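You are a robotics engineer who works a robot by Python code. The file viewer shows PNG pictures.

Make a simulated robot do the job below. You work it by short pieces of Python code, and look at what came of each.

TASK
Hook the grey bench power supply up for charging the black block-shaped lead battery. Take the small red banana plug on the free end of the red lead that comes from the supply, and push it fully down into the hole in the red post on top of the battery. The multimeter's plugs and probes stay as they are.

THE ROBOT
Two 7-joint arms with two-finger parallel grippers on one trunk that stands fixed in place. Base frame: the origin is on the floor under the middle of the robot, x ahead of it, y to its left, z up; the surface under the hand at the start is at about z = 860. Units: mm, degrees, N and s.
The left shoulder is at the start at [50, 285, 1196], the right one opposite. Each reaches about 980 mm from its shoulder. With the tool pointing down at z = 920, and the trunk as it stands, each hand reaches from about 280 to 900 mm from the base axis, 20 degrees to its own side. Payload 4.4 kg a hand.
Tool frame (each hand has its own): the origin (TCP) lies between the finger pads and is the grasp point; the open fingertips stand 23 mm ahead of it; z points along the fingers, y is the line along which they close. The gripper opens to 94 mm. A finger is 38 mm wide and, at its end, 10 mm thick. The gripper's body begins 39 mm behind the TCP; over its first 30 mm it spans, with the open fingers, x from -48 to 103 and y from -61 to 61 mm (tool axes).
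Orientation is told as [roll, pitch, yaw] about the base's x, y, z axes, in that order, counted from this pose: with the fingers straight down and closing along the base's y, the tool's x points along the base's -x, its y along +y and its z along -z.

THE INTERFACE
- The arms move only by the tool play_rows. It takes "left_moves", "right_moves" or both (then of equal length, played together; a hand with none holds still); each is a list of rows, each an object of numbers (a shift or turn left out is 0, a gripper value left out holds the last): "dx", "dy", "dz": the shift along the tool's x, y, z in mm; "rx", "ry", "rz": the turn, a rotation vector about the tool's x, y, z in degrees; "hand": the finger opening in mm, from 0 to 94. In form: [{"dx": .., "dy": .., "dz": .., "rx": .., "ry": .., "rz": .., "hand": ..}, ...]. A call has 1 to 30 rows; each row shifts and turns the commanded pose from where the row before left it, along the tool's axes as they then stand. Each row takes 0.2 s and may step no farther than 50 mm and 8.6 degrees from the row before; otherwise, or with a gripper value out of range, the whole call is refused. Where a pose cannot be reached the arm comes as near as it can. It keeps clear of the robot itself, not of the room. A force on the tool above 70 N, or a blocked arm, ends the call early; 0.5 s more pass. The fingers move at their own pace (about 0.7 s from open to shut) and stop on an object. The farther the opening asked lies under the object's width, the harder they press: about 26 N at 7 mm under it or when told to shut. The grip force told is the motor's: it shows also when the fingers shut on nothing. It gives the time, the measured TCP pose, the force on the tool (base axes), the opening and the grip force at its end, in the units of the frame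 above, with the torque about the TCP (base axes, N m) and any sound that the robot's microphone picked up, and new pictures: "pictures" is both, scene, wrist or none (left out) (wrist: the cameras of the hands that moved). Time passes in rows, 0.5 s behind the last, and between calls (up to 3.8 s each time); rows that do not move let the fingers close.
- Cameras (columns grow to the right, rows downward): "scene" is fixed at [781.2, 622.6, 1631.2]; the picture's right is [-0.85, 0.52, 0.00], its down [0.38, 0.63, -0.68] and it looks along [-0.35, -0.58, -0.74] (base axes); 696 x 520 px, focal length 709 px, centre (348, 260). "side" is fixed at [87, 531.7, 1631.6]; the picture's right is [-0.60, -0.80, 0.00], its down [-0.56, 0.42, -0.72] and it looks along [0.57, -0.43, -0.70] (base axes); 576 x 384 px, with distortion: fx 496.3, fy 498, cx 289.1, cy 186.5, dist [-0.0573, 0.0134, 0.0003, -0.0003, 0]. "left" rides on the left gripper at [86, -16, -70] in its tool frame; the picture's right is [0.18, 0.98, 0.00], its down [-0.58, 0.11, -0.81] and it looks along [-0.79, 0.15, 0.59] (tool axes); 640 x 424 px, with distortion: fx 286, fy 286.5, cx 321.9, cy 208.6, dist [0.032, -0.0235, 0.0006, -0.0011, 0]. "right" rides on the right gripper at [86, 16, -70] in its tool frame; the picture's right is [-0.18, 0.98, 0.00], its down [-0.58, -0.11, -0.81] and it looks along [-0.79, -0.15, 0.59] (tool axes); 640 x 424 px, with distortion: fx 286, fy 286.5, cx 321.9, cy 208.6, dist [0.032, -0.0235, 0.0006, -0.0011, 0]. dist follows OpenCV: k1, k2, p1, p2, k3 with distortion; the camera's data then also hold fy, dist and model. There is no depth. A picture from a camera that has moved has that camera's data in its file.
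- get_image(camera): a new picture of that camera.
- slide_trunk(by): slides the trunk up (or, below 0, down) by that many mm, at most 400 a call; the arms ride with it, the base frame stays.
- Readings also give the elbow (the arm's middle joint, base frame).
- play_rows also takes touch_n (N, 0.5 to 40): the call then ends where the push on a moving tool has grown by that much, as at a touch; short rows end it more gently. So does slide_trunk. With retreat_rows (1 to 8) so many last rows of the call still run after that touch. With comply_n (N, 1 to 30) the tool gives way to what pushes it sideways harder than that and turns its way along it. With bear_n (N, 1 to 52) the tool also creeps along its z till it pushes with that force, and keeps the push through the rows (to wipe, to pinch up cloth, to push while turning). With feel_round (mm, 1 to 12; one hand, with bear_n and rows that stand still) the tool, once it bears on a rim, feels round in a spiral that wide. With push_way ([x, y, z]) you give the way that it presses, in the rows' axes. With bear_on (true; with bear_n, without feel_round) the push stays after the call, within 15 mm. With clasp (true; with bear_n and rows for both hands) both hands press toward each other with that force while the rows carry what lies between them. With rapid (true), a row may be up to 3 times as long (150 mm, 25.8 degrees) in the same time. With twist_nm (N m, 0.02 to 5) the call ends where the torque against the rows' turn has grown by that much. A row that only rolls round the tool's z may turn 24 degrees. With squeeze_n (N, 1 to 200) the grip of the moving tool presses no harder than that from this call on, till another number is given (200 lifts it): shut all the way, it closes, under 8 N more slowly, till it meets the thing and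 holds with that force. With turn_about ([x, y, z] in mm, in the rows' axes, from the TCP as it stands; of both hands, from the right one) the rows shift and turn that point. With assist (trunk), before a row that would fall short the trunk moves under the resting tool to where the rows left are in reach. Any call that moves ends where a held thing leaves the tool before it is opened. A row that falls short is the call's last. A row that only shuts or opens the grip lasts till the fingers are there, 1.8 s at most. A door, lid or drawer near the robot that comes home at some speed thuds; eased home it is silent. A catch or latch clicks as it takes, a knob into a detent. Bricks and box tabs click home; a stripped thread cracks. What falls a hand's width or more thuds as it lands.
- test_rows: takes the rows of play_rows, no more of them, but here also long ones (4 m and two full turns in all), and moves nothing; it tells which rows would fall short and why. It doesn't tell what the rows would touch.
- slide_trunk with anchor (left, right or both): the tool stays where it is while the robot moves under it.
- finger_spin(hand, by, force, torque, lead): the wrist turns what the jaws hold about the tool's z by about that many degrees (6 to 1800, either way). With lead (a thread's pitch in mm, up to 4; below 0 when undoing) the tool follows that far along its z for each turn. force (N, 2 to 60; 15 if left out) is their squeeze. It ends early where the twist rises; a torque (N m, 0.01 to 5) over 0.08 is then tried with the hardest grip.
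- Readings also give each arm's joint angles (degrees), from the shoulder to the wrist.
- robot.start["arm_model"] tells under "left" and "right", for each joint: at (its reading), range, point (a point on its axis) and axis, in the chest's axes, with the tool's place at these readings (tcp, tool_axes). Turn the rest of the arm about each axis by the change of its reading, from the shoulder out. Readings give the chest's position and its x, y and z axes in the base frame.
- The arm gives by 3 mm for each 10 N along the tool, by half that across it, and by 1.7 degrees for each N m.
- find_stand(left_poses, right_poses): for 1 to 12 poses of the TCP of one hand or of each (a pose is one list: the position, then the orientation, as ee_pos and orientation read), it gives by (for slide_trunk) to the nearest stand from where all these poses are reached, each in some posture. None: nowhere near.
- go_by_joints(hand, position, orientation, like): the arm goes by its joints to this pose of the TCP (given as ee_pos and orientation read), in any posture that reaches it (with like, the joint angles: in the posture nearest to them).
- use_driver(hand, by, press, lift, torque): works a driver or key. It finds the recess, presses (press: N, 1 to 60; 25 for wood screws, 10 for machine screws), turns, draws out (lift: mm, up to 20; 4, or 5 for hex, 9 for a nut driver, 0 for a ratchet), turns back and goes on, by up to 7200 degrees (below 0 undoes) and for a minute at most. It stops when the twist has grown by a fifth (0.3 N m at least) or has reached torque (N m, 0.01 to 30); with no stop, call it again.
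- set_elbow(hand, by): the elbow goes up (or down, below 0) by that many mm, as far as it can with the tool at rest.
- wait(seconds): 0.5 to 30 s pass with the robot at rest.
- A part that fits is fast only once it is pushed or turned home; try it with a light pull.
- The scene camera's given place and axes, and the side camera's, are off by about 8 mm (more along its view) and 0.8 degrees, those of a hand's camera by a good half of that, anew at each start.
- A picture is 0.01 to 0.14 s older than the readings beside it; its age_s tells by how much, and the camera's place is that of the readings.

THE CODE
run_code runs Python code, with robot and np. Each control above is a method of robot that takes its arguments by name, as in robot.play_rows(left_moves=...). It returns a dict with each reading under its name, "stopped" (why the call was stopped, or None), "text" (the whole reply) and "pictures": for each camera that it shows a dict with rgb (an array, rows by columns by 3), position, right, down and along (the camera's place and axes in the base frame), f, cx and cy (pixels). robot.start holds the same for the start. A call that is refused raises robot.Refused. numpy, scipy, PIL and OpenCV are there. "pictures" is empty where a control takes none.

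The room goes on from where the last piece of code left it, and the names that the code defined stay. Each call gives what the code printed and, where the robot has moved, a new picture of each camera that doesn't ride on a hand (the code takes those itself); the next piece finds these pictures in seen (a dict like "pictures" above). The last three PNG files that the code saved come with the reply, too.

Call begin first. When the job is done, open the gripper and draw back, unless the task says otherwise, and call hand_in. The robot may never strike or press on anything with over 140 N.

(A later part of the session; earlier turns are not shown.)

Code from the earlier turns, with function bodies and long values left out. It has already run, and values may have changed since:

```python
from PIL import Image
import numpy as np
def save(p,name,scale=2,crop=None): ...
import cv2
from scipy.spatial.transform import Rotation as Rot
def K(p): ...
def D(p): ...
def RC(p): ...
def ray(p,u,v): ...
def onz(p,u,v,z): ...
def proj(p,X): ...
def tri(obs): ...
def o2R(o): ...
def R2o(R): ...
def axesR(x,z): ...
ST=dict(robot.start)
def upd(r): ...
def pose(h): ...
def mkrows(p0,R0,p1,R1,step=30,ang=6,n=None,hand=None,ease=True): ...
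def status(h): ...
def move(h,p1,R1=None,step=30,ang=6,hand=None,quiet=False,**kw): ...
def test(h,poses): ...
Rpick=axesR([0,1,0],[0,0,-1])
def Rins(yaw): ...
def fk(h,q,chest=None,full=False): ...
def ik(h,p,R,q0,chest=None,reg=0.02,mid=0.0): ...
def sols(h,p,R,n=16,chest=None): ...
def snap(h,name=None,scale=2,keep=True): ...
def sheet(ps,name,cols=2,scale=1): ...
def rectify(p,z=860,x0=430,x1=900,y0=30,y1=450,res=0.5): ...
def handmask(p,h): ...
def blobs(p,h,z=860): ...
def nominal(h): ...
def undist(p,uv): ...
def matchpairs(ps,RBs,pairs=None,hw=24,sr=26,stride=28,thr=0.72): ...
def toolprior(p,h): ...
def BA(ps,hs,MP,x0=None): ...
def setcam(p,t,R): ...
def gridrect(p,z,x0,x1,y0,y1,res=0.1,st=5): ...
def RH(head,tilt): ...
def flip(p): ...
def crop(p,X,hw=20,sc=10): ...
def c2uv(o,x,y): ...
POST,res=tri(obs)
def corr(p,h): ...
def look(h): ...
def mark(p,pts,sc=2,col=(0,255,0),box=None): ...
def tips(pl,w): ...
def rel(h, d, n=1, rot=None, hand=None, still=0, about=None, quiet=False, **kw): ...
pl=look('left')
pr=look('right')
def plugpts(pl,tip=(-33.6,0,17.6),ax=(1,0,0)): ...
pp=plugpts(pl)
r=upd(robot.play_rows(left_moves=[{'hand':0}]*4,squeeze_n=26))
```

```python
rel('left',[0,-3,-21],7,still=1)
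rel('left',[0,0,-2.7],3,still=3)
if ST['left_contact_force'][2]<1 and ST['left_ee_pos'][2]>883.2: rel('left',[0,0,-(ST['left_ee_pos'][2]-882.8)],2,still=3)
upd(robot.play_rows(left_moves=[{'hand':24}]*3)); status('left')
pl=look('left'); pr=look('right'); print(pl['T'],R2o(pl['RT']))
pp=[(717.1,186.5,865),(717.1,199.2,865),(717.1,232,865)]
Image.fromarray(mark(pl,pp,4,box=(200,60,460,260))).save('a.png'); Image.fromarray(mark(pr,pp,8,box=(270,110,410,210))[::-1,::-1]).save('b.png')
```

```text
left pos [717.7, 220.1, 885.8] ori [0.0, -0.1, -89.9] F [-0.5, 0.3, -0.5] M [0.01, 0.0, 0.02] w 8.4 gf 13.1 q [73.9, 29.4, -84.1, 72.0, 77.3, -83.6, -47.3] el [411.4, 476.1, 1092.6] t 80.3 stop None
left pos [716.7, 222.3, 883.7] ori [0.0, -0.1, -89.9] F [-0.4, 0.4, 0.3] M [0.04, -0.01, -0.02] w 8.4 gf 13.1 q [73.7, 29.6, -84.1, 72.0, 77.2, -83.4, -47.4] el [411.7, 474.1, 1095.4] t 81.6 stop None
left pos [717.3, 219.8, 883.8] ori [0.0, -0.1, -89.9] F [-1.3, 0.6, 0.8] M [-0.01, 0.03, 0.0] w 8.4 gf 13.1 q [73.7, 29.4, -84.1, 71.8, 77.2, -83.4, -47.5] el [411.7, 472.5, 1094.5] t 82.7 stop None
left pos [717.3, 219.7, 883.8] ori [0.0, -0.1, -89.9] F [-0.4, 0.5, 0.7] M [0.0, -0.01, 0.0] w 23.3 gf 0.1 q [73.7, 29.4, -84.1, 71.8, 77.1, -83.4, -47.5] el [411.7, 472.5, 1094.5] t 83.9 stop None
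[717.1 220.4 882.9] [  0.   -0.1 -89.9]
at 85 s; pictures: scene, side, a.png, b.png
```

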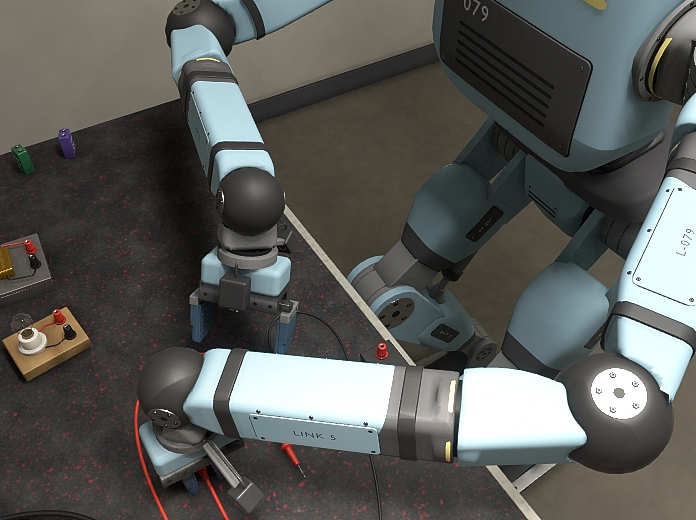

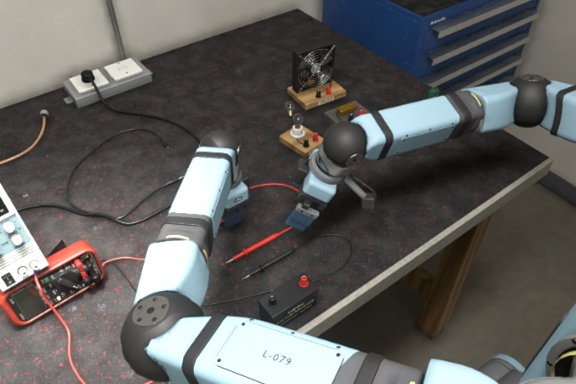

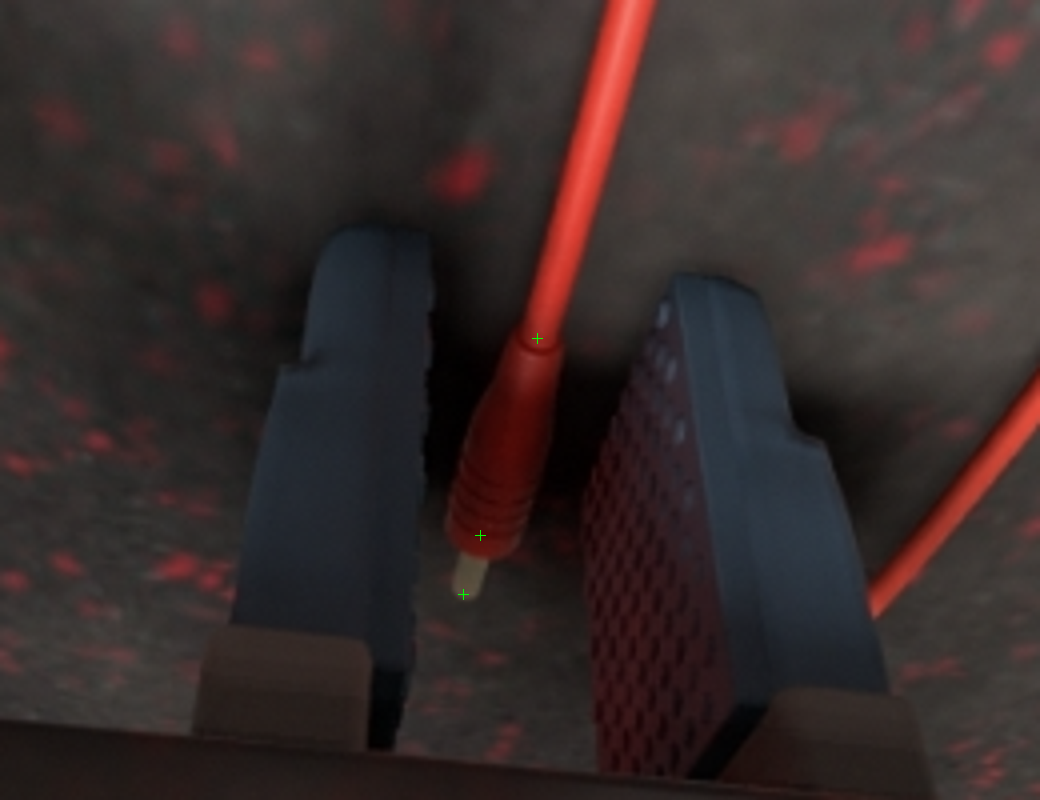

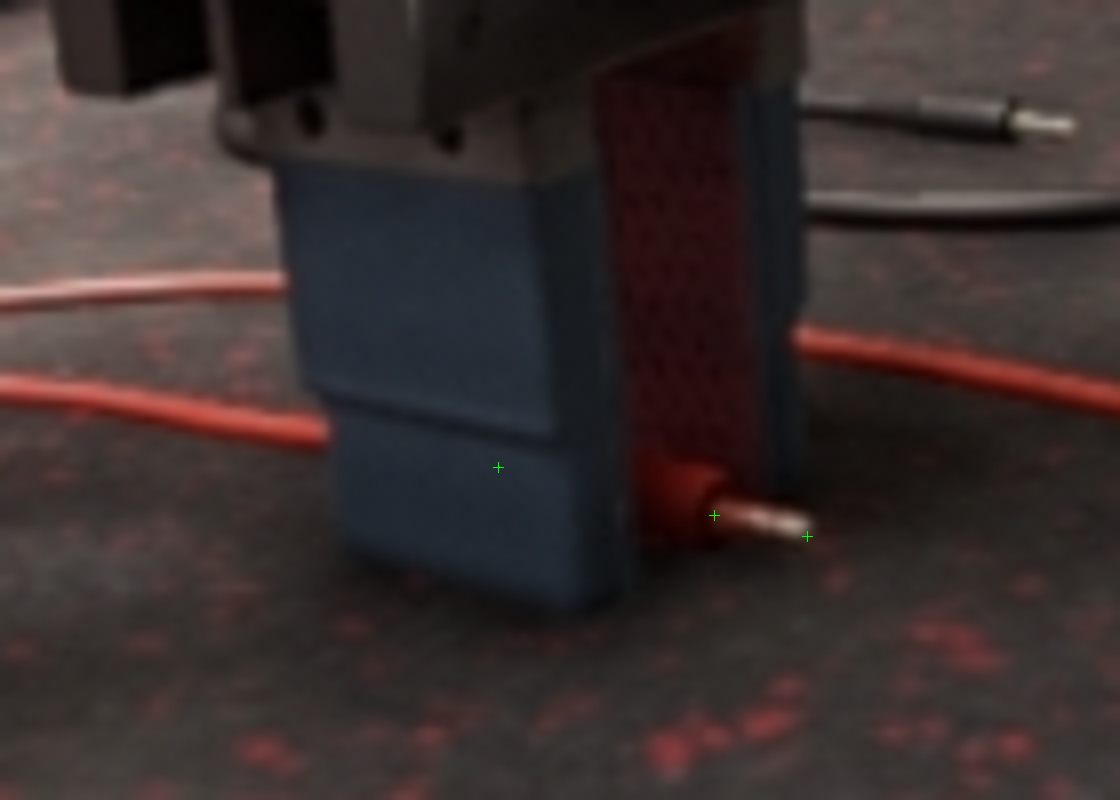

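```python
upd(robot.play_rows(left_moves=[{'hand':0}]*3)); status('left')
upd(robot.wait(seconds=1)); status('left')
pl=look('left'); pr=look('right'); print(pl['T'],R2o(pl['RT']))
PL_GRIP=pl
Image.fromarray(mark(pl,pp,4,box=(200,60,460,260))).save('a.png'); Image.fromarray(mark(pr,pp,8,box=(270,110,410,210))[::-1,::-1]).save('b.png')
```

```text
left pos [717.3, 219.8, 883.9] ori [0.0, -0.1, -89.9] F [-0.6, 0.7, 0.2] M [0.03, -0.02, 0.01] w 8.3 gf 26.8 q [73.7, 29.4, -84.1, 71.8, 77.1, -83.4, -47.5] el [411.7, 472.5, 1094.5] t 86.1 stop None
left pos [717.3, 219.8, 883.9] ori [0.0, -0.1, -89.9] F [0.0, 0.9, 0.6] M [-0.03, 0.0, 0.01] w 8.3 gf 25.9 q [73.7, 29.4, -84.1, 71.8, 77.1, -83.4, -47.5] el [411.7, 472.5, 1094.5] t 87.1 stop None
[717.1 220.4 883. ] [  0.   -0.1 -89.9]
at 88 s; pictures: scene, side, a.png, b.png
```

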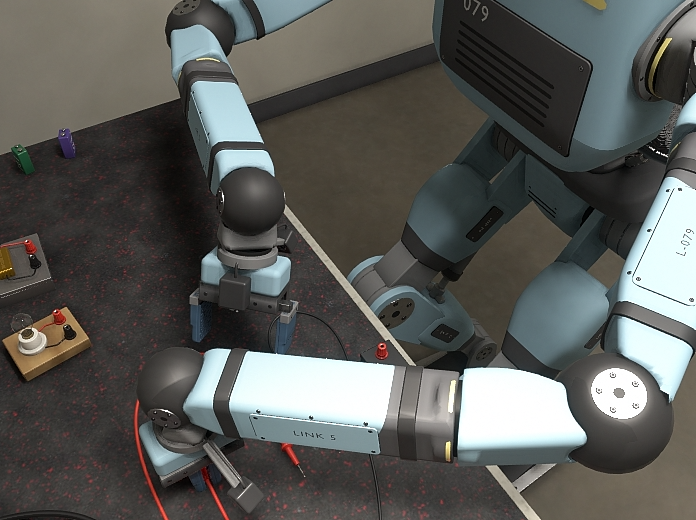

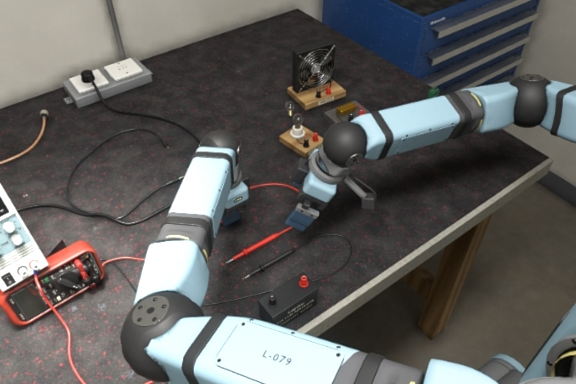

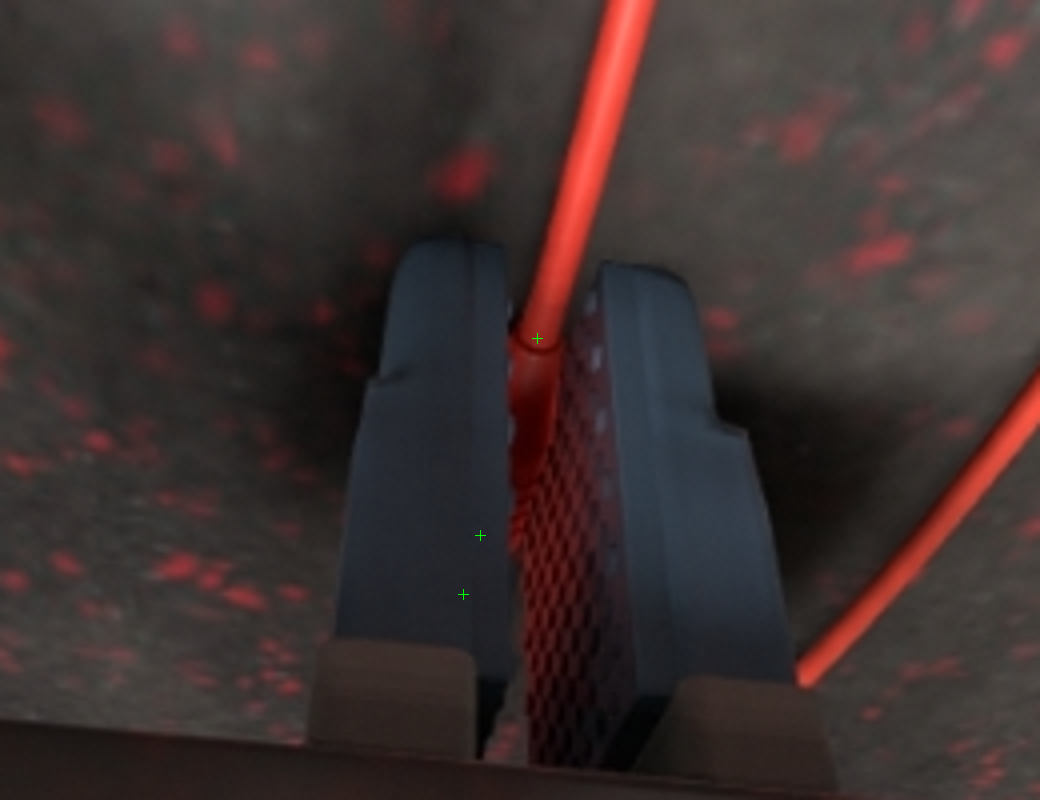

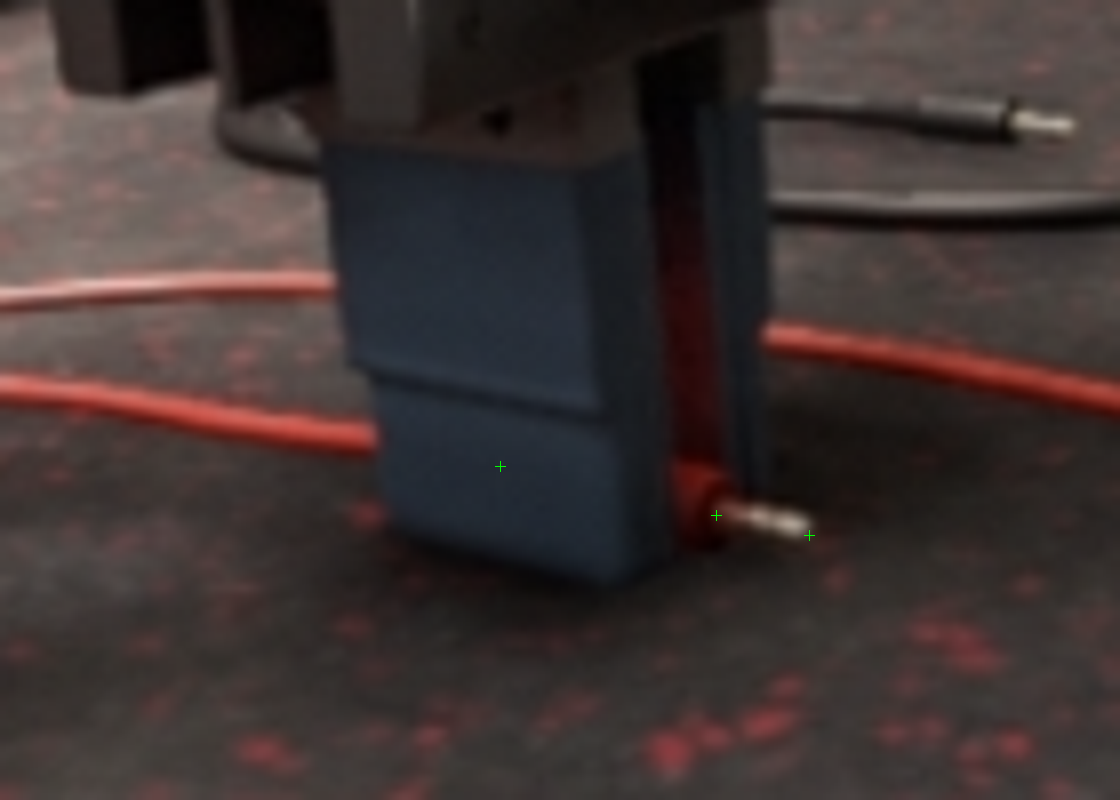

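```python
move('right',(550,50,985),RH(75,25))
move('left',(715,230,915),Rpick,step=6)
move('left',(695,275,1010),Rpick,step=15)
TIP=np.array([-33.8,0,17.7]); RI=Rins(-10)
from scipy.spatial.transform import Slerp
sl=Slerp([0,1],Rot.from_matrix([Rpick,RI]))
way=[((620,320,1040),sl(0.33).as_matrix()),((540,320,1040),sl(0.67).as_matrix()),((465,290,1030),RI),(POST+[0,0,30]-RI@TIP,RI),(POST+[0,0,-13]-RI@TIP,RI)]
test('left',way)
q=np.array(ST['left_joint angles'])
for a,R in way:
    q,e,mg=ik('left',np.array(a,float),R,q); pts=fk('left',q,full=True)[2]; print(q,round(e,1),round(mg),pts[3],pts[5])
```

```text
right pos [547.3, 48.9, 986.1] ori [0.0, -24.9, 74.8] F [0.3, 0.0, -0.6] M [0.0, -0.03, -0.03] w 93.7 gf 0.1 q [74.8, 19.2, -81.3, 100.7, 74.4, -71.3, 5.0] el [439.4, -405.8, 1093.2] t 90.0 stop None
left pos [715.6, 229.7, 915.0] ori [0.0, -0.1, -89.9] F [0.0, -0.2, -0.2] M [-0.03, 0.02, -0.01] w 8.3 gf 26.1 q [76.4, 31.3, -84.4, 74.1, 79.2, -85.3, -47.2] el [408.1, 485.9, 1110.9] t 92.1 stop None
left pos [694.6, 274.4, 1007.9] ori [0.0, -0.1, -89.9] F [0.0, 0.0, -0.5] M [-0.03, -0.01, 0.03] w 8.3 gf 25.7 q [81.4, 38.7, -80.3, 82.3, 82.7, -93.3, -47.2] el [390.0, 532.8, 1150.8] t 94.3 stop None
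every row is in reach
[ 84.8  53.4 -86.6 111.8  54.2 -87.9 -57.1] 0.0 27 [ 315.1  610.3 1174.3] [ 542.   280.2 1176.3]
[ 81.2  65.  -95.9 134.   12.3 -78.8 -66. ] 0.0 10 [ 242.5  657.3 1165.3] [ 396.6  291.8 1109.9]
[  72.8   72.8 -107.2  141.7  -38.1  -65.1  -72.4] 0.0 2 [ 184.   680.7 1149.5] [ 305.5  318.2 1030. ]
[  66.7   58.6 -107.9  139.9  -40.6  -78.2  -76.3] 0.0 4 [ 262.9  633.8 1098.7] [292.9 248.3 994.3]
[  63.    56.9 -110.2  135.5  -46.1  -78.5  -72.9] 0.0 9 [ 264.8  626.7 1079.7] [292.9 248.3 951.3]
at 94 s; pictures: scene, side
```

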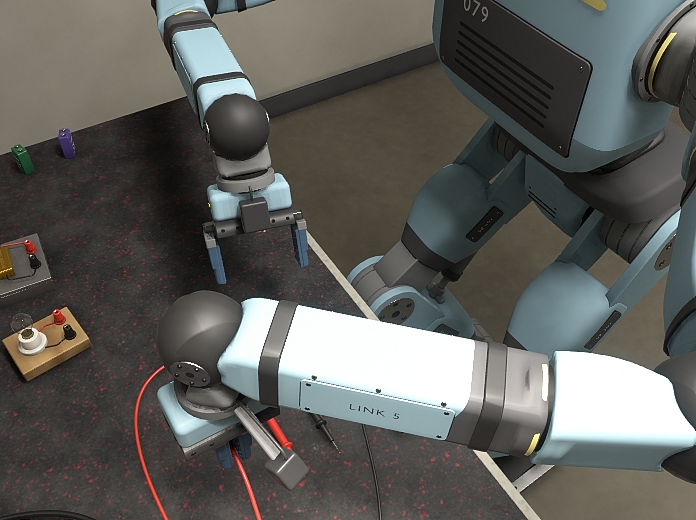

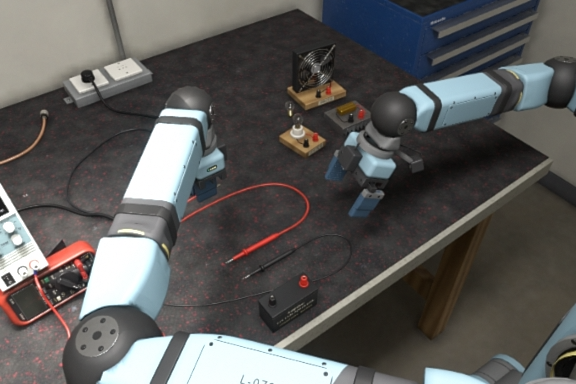

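```python
r=upd(robot.slide_trunk(by=70,anchor='both')); status('left'); status('right'); print(ST['chest position'])
r=test('left',way)
if 'every row' in r['text']:
    for a,R in way[:2]:
        r=move('left',a,R,step=12,ang=4)
        if r['stopped']: break
pl=look('left'); save(pl,'a.png',1.5)
pr=look('right'); sheet([flip(pr)],'b.png',1,1.5)
```

```text
left pos [694.8, 274.8, 1007.6] ori [0.0, -0.1, -89.9] F [0.1, 0.3, -0.2] M [0.01, 0.01, -0.02] w 8.3 gf 26.1 q [77.3, 38.3, -83.4, 80.8, 80.4, -87.0, -47.7] el [383.9, 527.8, 1197.1] t 95.9 stop None
right pos [548.9, 48.6, 984.7] ori [0.1, -25.0, 74.8] F [-0.2, 0.2, -0.2] M [0.02, -0.01, -0.01] w 93.7 gf 0.0 q [70.5, 19.1, -85.4, 98.2, 70.0, -65.8, 3.7] el [430.8, -405.2, 1132.7] t 95.9 stop None
[0.3, 0.9, 1267.5]
every row is in reach
left pos [618.5, 319.4, 1040.2] ori [21.3, 25.8, -111.4] F [0.9, -0.3, 0.1] M [0.03, -0.01, -0.05] w 8.3 gf 25.9 q [80.8, 53.0, -91.5, 110.7, 48.5, -81.9, -53.8] el [316.0, 611.7, 1223.1] t 98.8 stop None
left pos [540.7, 322.3, 1040.5] ori [36.8, 57.1, -127.0] F [0.2, -0.9, -0.2] M [0.02, 0.02, 0.03] w 8.3 gf 25.7 q [76.9, 63.2, -103.1, 130.1, 2.4, -76.3, -58.9] el [249.8, 650.7, 1219.2] t 101.9 stop None
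at 103 s; pictures: scene, side, a.png, b.png
```

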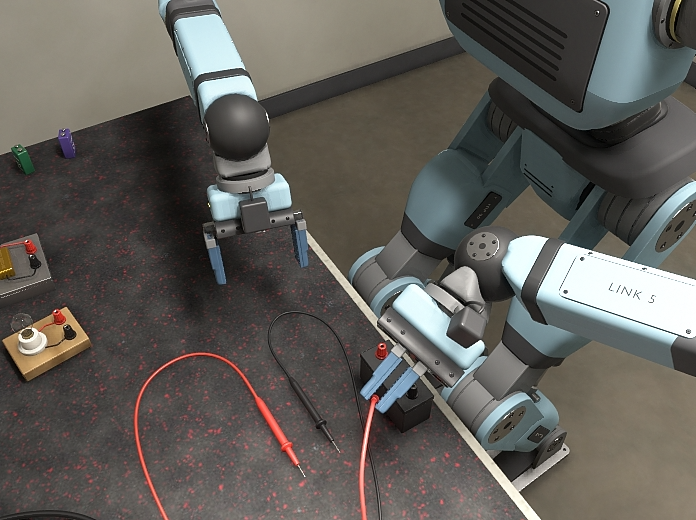

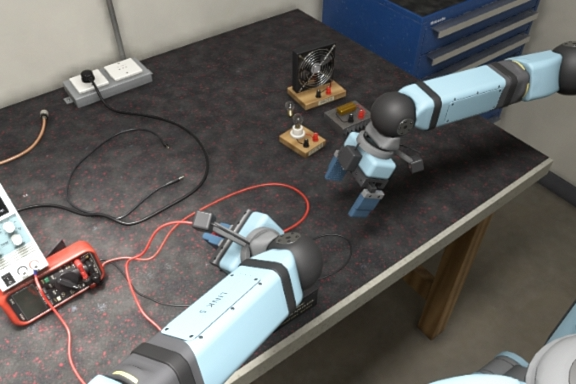

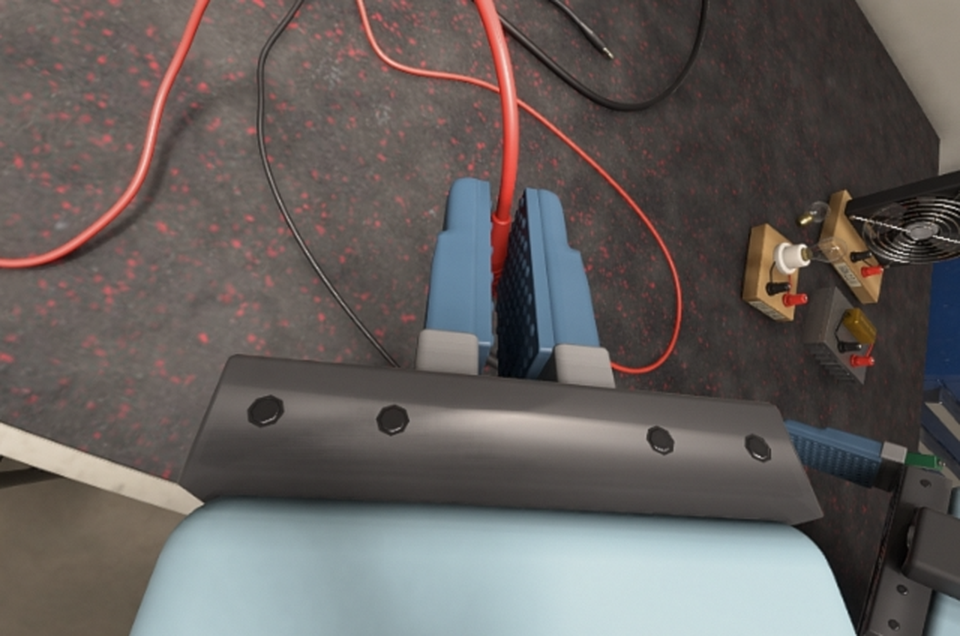

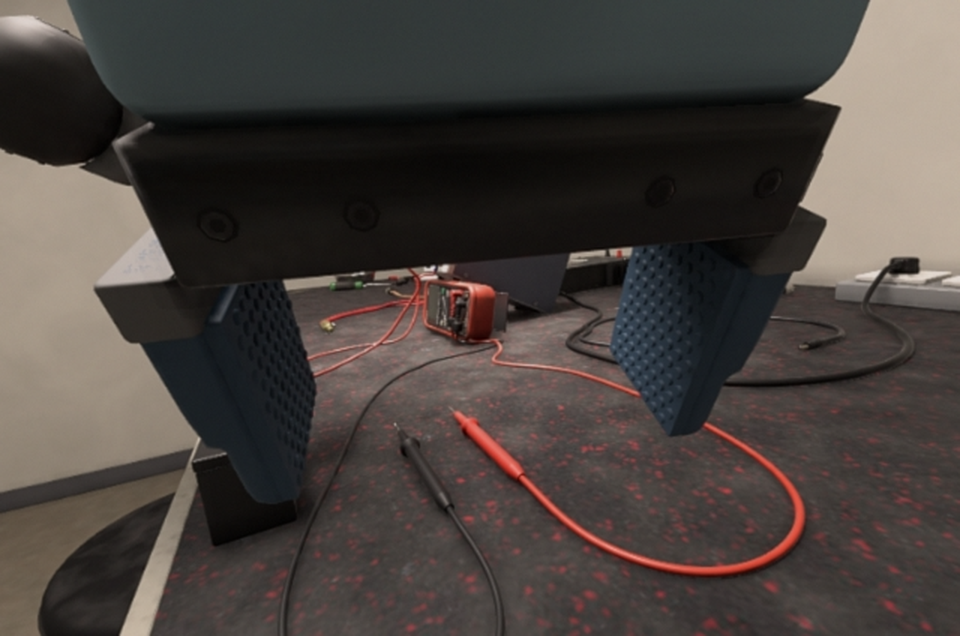

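```python
for a,R in way[2:4]:
    r=move('left',a,R,step=10,ang=4)
    if r['stopped']: break
move('right',(490,105,955),RH(92,35),step=20)
pl=look('left'); pr=look('right'); print(pl['T'],R2o(pl['RT']))
pp=plugpts(pl,TIP)+[POST]
Image.fromarray(mark(pl,pp,2)).save('a.png'); Image.fromarray(mark(pr,pp,2)[::-1,::-1]).save('b.png')
```

```text
left pos [463.9, 290.3, 1029.8] ori [-152.2, 89.6, 18.0] F [-0.2, -0.1, -0.1] M [0.01, 0.04, 0.02] w 8.3 gf 26.0 q [69.5, 67.6, -115.8, 134.5, -49.6, -69.8, -64.5] el [210.1, 666.2, 1201.5] t 106.0 stop None
left pos [451.7, 218.9, 992.3] ori [13.2, 89.7, -177.0] F [-0.4, 1.0, 0.2] M [-0.02, 0.0, 0.03] w 8.3 gf 25.8 q [63.9, 54.7, -115.6, 132.2, -48.9, -80.4, -68.8] el [279.3, 615.6, 1150.4] t 108.2 stop None
right pos [490.3, 105.4, 955.9] ori [-0.2, -35.0, 92.2] F [0.3, -0.3, 0.5] M [-0.02, 0.01, -0.01] w 93.7 gf 0.0 q [64.4, 16.0, -85.9, 99.0, 72.1, -56.3, -12.2] el [421.2, -380.9, 1093.3] t 109.9 stop None
[451.1 220.  992.7] [  15.9   89.7 -174.3]
at 111 s; pictures: scene, side, a.png, b.png
```

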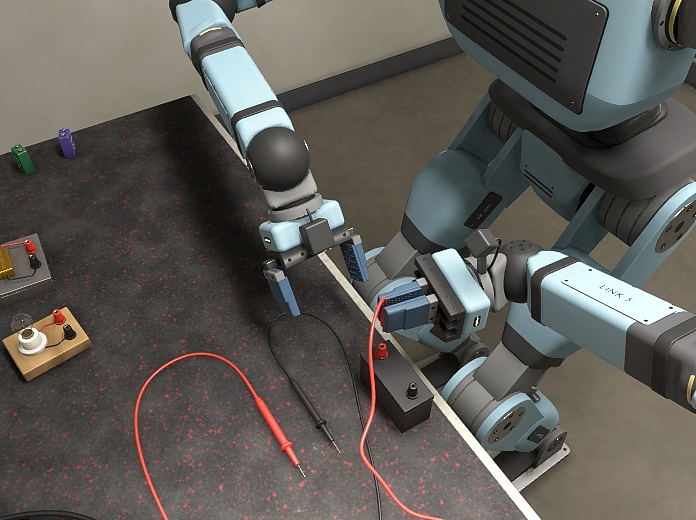

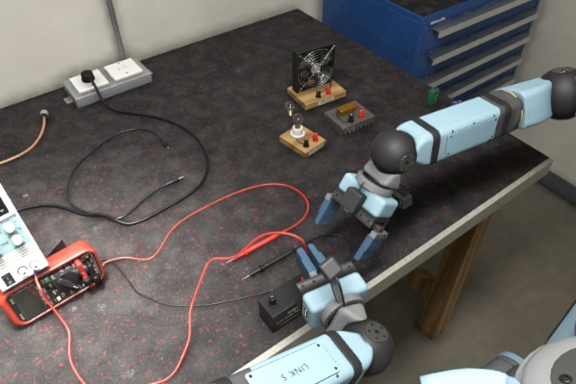

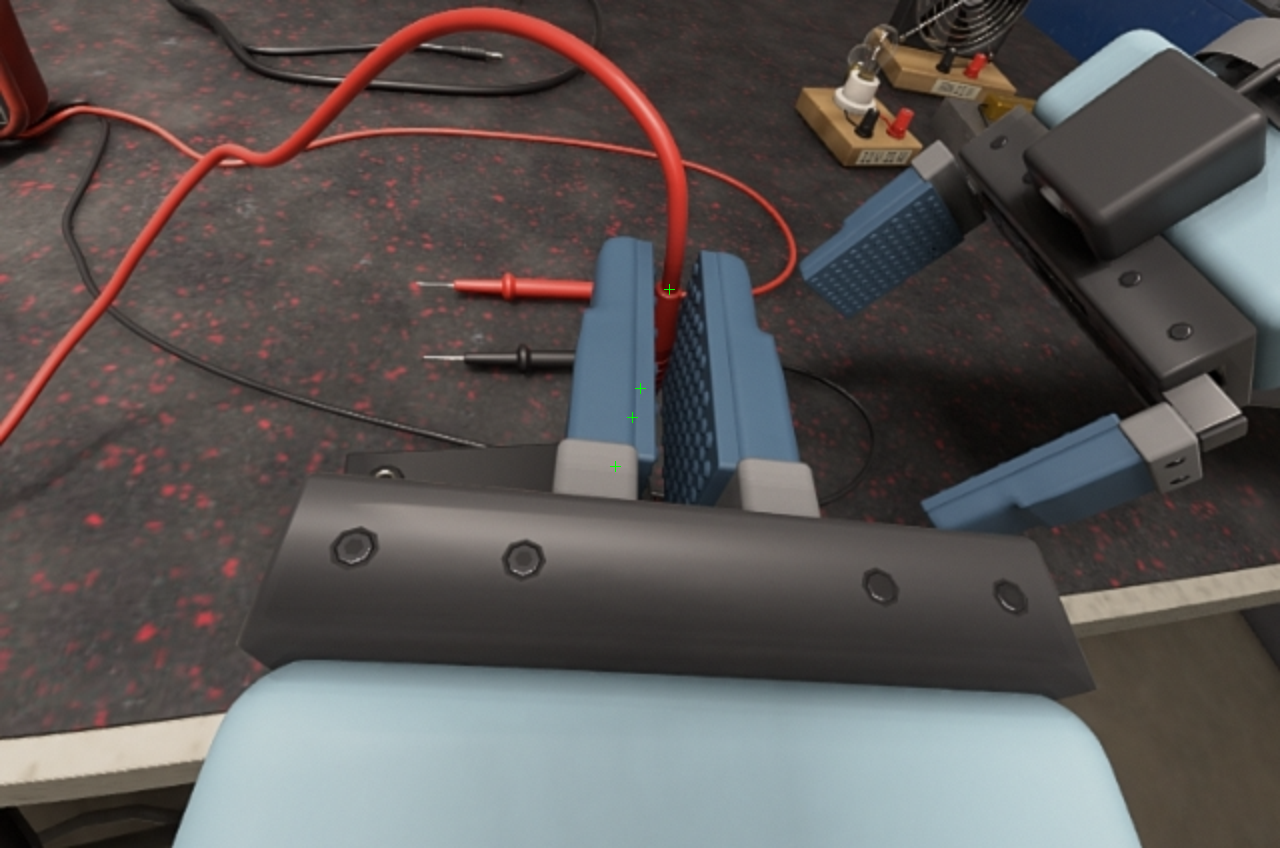

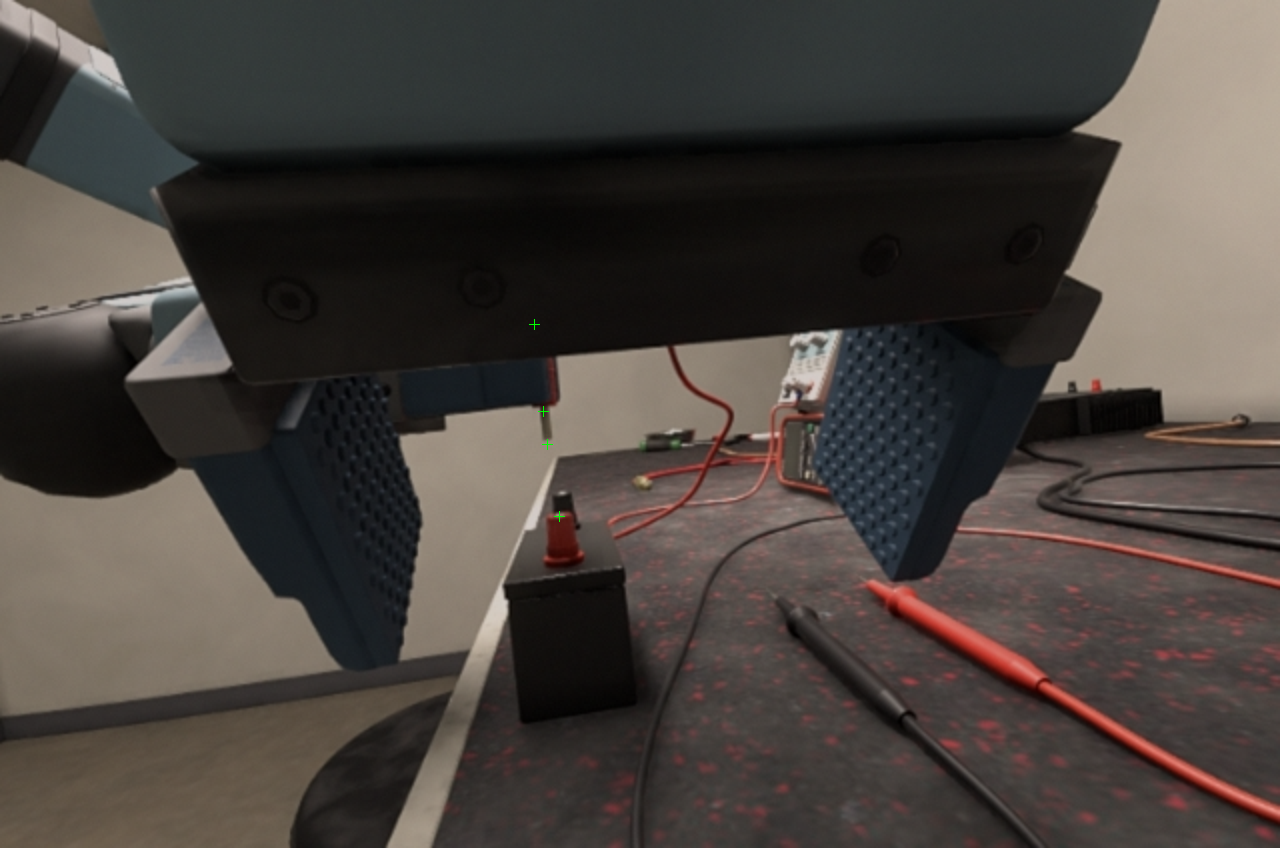

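```python
def zoom(p,C,hw=22,hh=30,sc=14,pts=(),gam=0.7):
    # virtual upright camera looking at C; metric ticks at the distance of C
    o=np.array(p['position']); d=np.array(C)-o; L=np.linalg.norm(d); d/=L
    r=np.cross(d,[0,0,1.]); r/=np.linalg.norm(r); up=np.array([0,0,1.])
    a=np.arange(-hw,hw,1/sc); b=np.arange(hh,-hh,-1/sc); A,B=np.meshgrid(a,b)
    P=np.array(C)+A[...,None]*r+B[...,None]*up
    uv=proj(p,P.reshape(-1,3)).reshape(*A.shape,2).astype('f4')
    im=cv2.remap(p['rgb'],uv[...,0],uv[...,1],cv2.INTER_CUBIC)
    im=(255*(im/255.)**gam).astype('u1'); raw=im.copy()
    for k in range(-hh+1,hh):
        y=int((hh-k)*sc); cv2.line(im,(0,y),(14 if k%5==0 else 6,y),(255,255,0),1)
        if k%5==0: cv2.putText(im,str(k),(16,y+4),0,0.45,(255,255,0),1)
    for k in range(-hw+1,hw):
        x=int((hw+k)*sc); cv2.line(im,(x,0),(x,14 if k%5==0 else 6),(255,255,0),1)
    for y in range(0,im.shape[0],8): im[y:y+2,hw*sc]=(0,255,255)
    for X in pts:
        X=np.array(X); t=((np.array(C)-o)@np.cross(r,up))/((X-o)@np.cross(r,up)); Y=o+t*(X-o)-C
        cv2.drawMarker(im,(int((hw+Y@r)*sc),int((hh-Y[2])*sc)),(0,255,0),cv2.MARKER_CROSS,10,1)
    return im,raw,r
tip=pl['T']+pl['RT']@TIP; print(tip)
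rel('left',POST+[0,0,5]-tip,8,still=1)
pl=look('left'); pr=look('right'); print(pl['T']+pl['RT']@TIP, pl['RT'][:,0].round(3).tolist())
im,raw,rr=zoom(pr,POST+[0,0,5],pts=plugpts(pl,TIP)+[POST]); print(rr.round(3).tolist()); Image.fromarray(im).save('a.png'); PA=pr
```

```text
[468.3 216.8 958.8]
left pos [454.2, 218.5, 971.1] ori [20.4, 89.7, -169.9] F [-0.6, 0.6, -1.1] M [0.03, -0.03, 0.01] w 8.3 gf 26.1 q [63.4, 53.3, -117.1, 129.6, -50.2, -80.9, -66.8] el [283.6, 611.4, 1138.7] t 112.9 stop None
[471.2 215.7 937.4] [0.006, 0.0, 1.0]
[0.999, 0.035, -0.0]
at 114 s; pictures: scene, side, a.png
```

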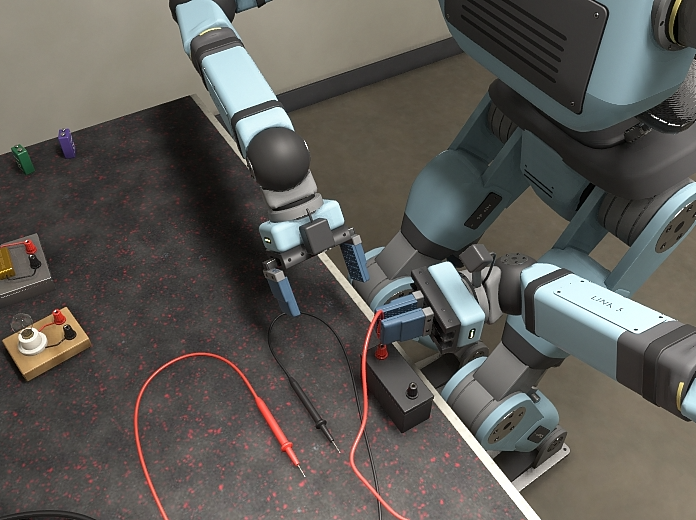

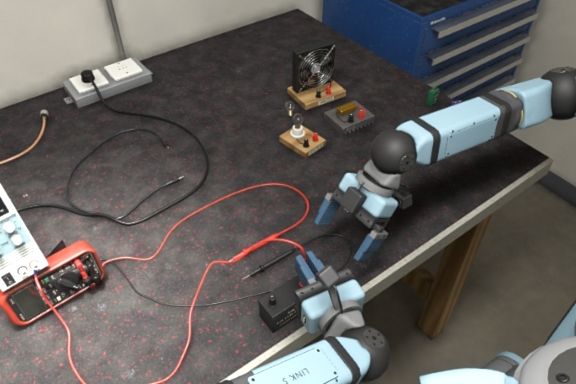

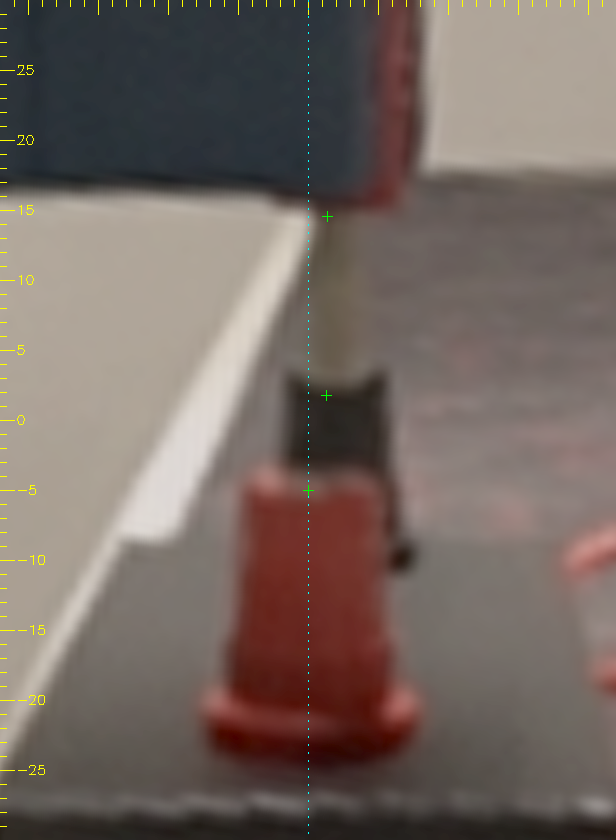

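```python
s1,s2=seen['scene'],seen['side']
cur=np.array([(305,249),(298,241),(287,236),(272,238),(255,247),(240,255),(228,260),(212,261),(203,275),(193,305),(190,335),(180,360)],float)
dense=np.vstack([np.linspace(cur[i],cur[i+1],12) for i in range(len(cur)-1)])
for uv in [(378,312),(370,330),(365,355),(366,385),(364,415),(356,445),(352,462),(370,490),(400,515)]:
    b=sorted([(tri([(s1,*uv),(s2,*d)])[1][0],i) for i,d in enumerate(dense)])[0]
    print(uv,tri([(s1,*uv),(s2,*dense[b[1]])]))
for hd,a in ((140,(555,140,957)),(150,(570,150,957)),(160,(585,165,957))):
    R=RH(hd,32); a=np.array(a,float)
    print(hd,[a+R@np.array([-19,s*57,23]) for s in (-1,1)],[a+R@np.array([-48,s*61,-39]) for s in (-1,1)],'cam',a+R@np.array([86,16,-70]))
    test('right',[(a,R)])
```

```text
(378, 312) (array([ 502. ,  227.3, 1022.3]), [0.2, 0.2])
(370, 330) (array([ 517.4,  235.5, 1010.1]), [0.1, 0.1])
(365, 355) (array([533.2, 251.3, 993.1]), [0.5, 0.5])
(366, 385) (array([546.2, 273.6, 975.2]), [0.5, 0.5])
(364, 415) (array([561.6, 294.6, 956.6]), [0.3, 0.3])
(356, 445) (array([583.2, 314. , 941.6]), [0.2, 0.2])
(352, 462) (array([594. , 323.9, 930.1]), [0.5, 0.5])
(370, 490) (array([588.2, 350. , 906.6]), [0.7, 0.7])
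(400, 515) (array([569. , 381.1, 881.4]), [0.8, 0.8])
140 [array([570. , 201.9, 947.6]), array([496.7, 114.5, 947.6])] [array([ 578.9,  199.6, 1015.5]), array([ 500.4,  106.2, 1015.5])] cam [629.   57.  970.8]
every row is in reach
150 [array([574. , 213.5, 947.6]), array([517. , 114.8, 947.6])] [array([ 583.1,  212.8, 1015.5]), array([ 522.1,  107.2, 1015.5])] cam [657.3  81.1 970.8]
every row is in reach
160 [array([577.9, 228.2, 947.6]), array([538.9, 121.1, 947.6])] [array([ 587. ,  229.2, 1015.5]), array([ 545.3,  114.5, 1015.5])] cam [682.9 112.3 970.8]
every row is in reach
at 114 s; pictures: scene, side
```

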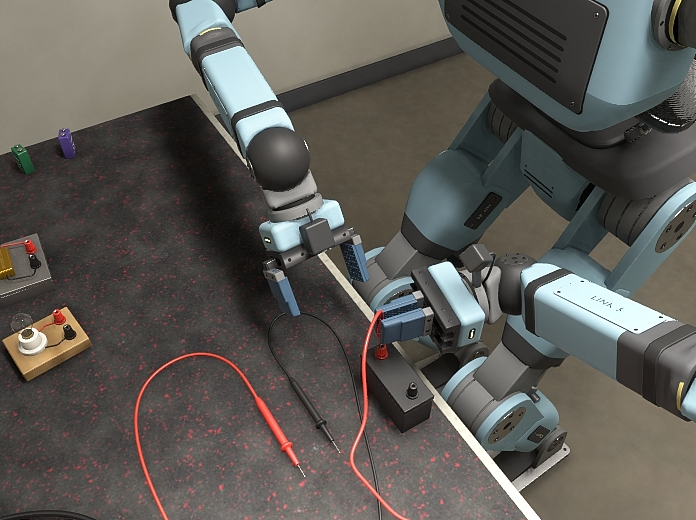

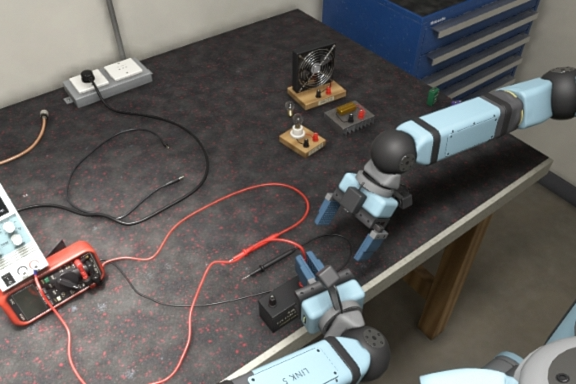

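```python
VB=((562,152,955),RH(150,32)); VA=((490,105,955),RH(92,35)); VM=((535,112,957),RH(120,33))
move('right',*VM,step=15); move('right',*VB,step=15)
pr=look('right'); PB=pr; pl=look('left'); print(pl['T']+pl['RT']@TIP)
im,raw,rr=zoom(pr,POST+[0,0,5],pts=plugpts(pl,TIP)+[POST]); print(rr.round(3).tolist()); Image.fromarray(im).save('a.png')
sheet([flip(pr)],'b.png',1,1.5)
```

```text
right pos [533.2, 115.4, 957.7] ori [-0.2, -33.1, 120.1] F [1.2, -0.4, -0.7] M [-0.01, -0.01, 0.01] w 93.7 gf 0.0 q [67.3, 9.7, -84.2, 82.4, 93.6, -67.4, -53.7] el [437.9, -337.9, 1109.4] t 115.7 stop None
right pos [562.5, 151.5, 954.7] ori [0.5, -31.9, 149.7] F [1.0, -0.3, -0.2] M [0.06, 0.01, -0.01] w 93.7 gf 0.1 q [70.1, -3.5, -84.4, 60.3, 101.5, -85.0, -88.9] el [445.2, -239.2, 1126.1] t 117.5 stop None
[471.1 215.8 937.4]
[0.6, 0.8, -0.0]
at 119 s; pictures: scene, side, a.png, b.png
```

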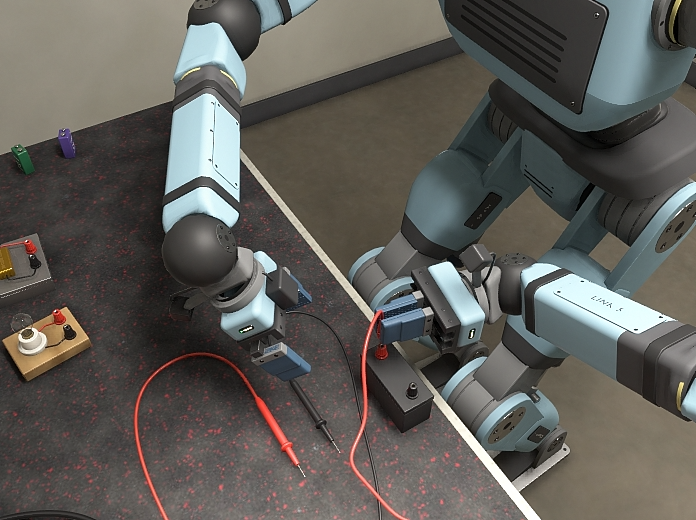

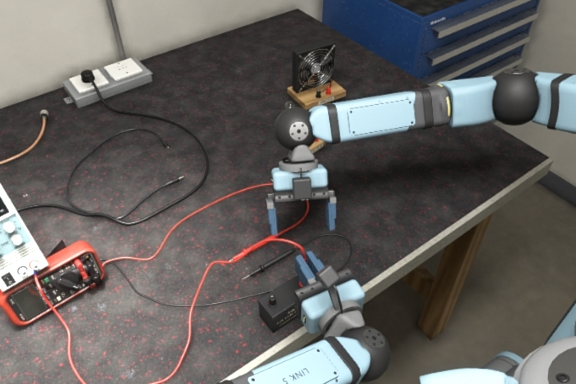

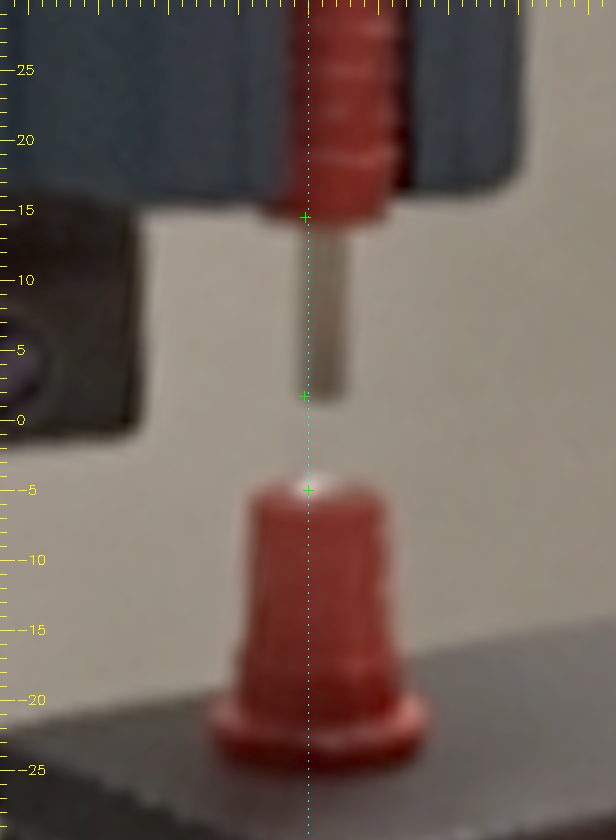

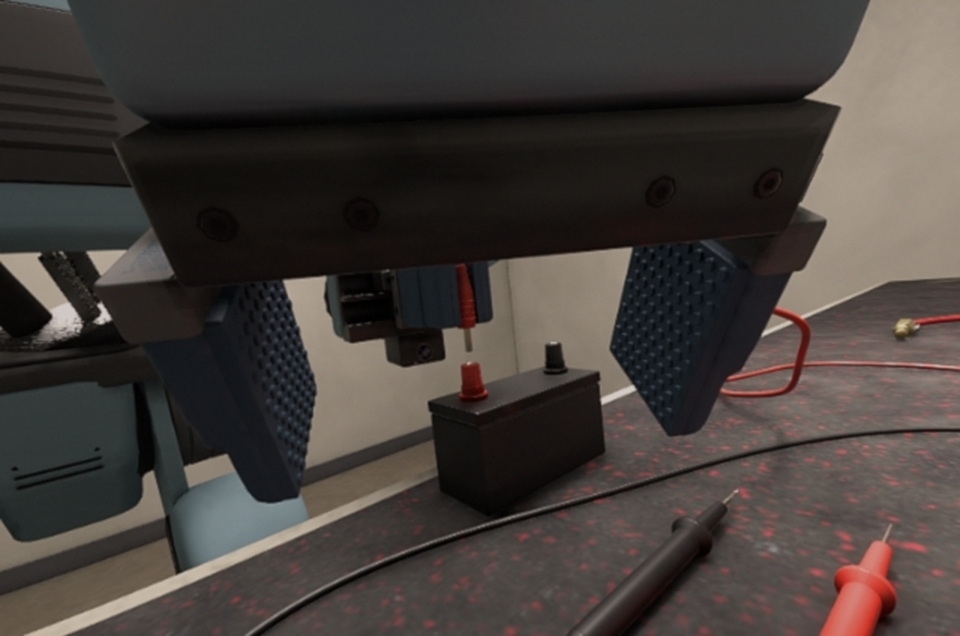

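```python
rel('left',[-1.9,1.1,-3],4,still=2)
def view(tag=None):
    pr=look('right'); im,raw,rr=zoom(pr,POST+[0,0,5],hw=14,hh=26,sc=16); print('right dir',rr.round(3).tolist()); return im,pr
imB,PB=view()
move('right',*VM,step=15,quiet=True); move('right',(485,108,950),RH(90,35),step=15,quiet=True)
imA,PA=view()
sheet([imA,imB],'a.png'); status('left')
```

```text
left pos [453.3, 222.2, 966.3] ori [18.3, 89.7, -171.9] F [-1.0, -0.1, 0.1] M [-0.03, 0.01, -0.01] w 8.3 gf 25.8 q [63.0, 53.4, -117.2, 129.1, -50.8, -80.6, -66.3] el [279.2, 608.2, 1140.1] t 119.8 stop None
right dir [0.6, 0.8, -0.0]
right dir [1.0, 0.006, -0.0]
left pos [452.4, 220.0, 966.3] ori [18.7, 89.7, -171.5] F [-0.2, 0.2, -0.2] M [0.0, 0.02, 0.02] w 8.3 gf 25.8 q [62.9, 53.3, -117.1, 129.2, -50.8, -80.7, -66.4] el [279.8, 609.8, 1136.4] t 124.6 stop None
at 125 s; pictures: scene, side, a.png
```

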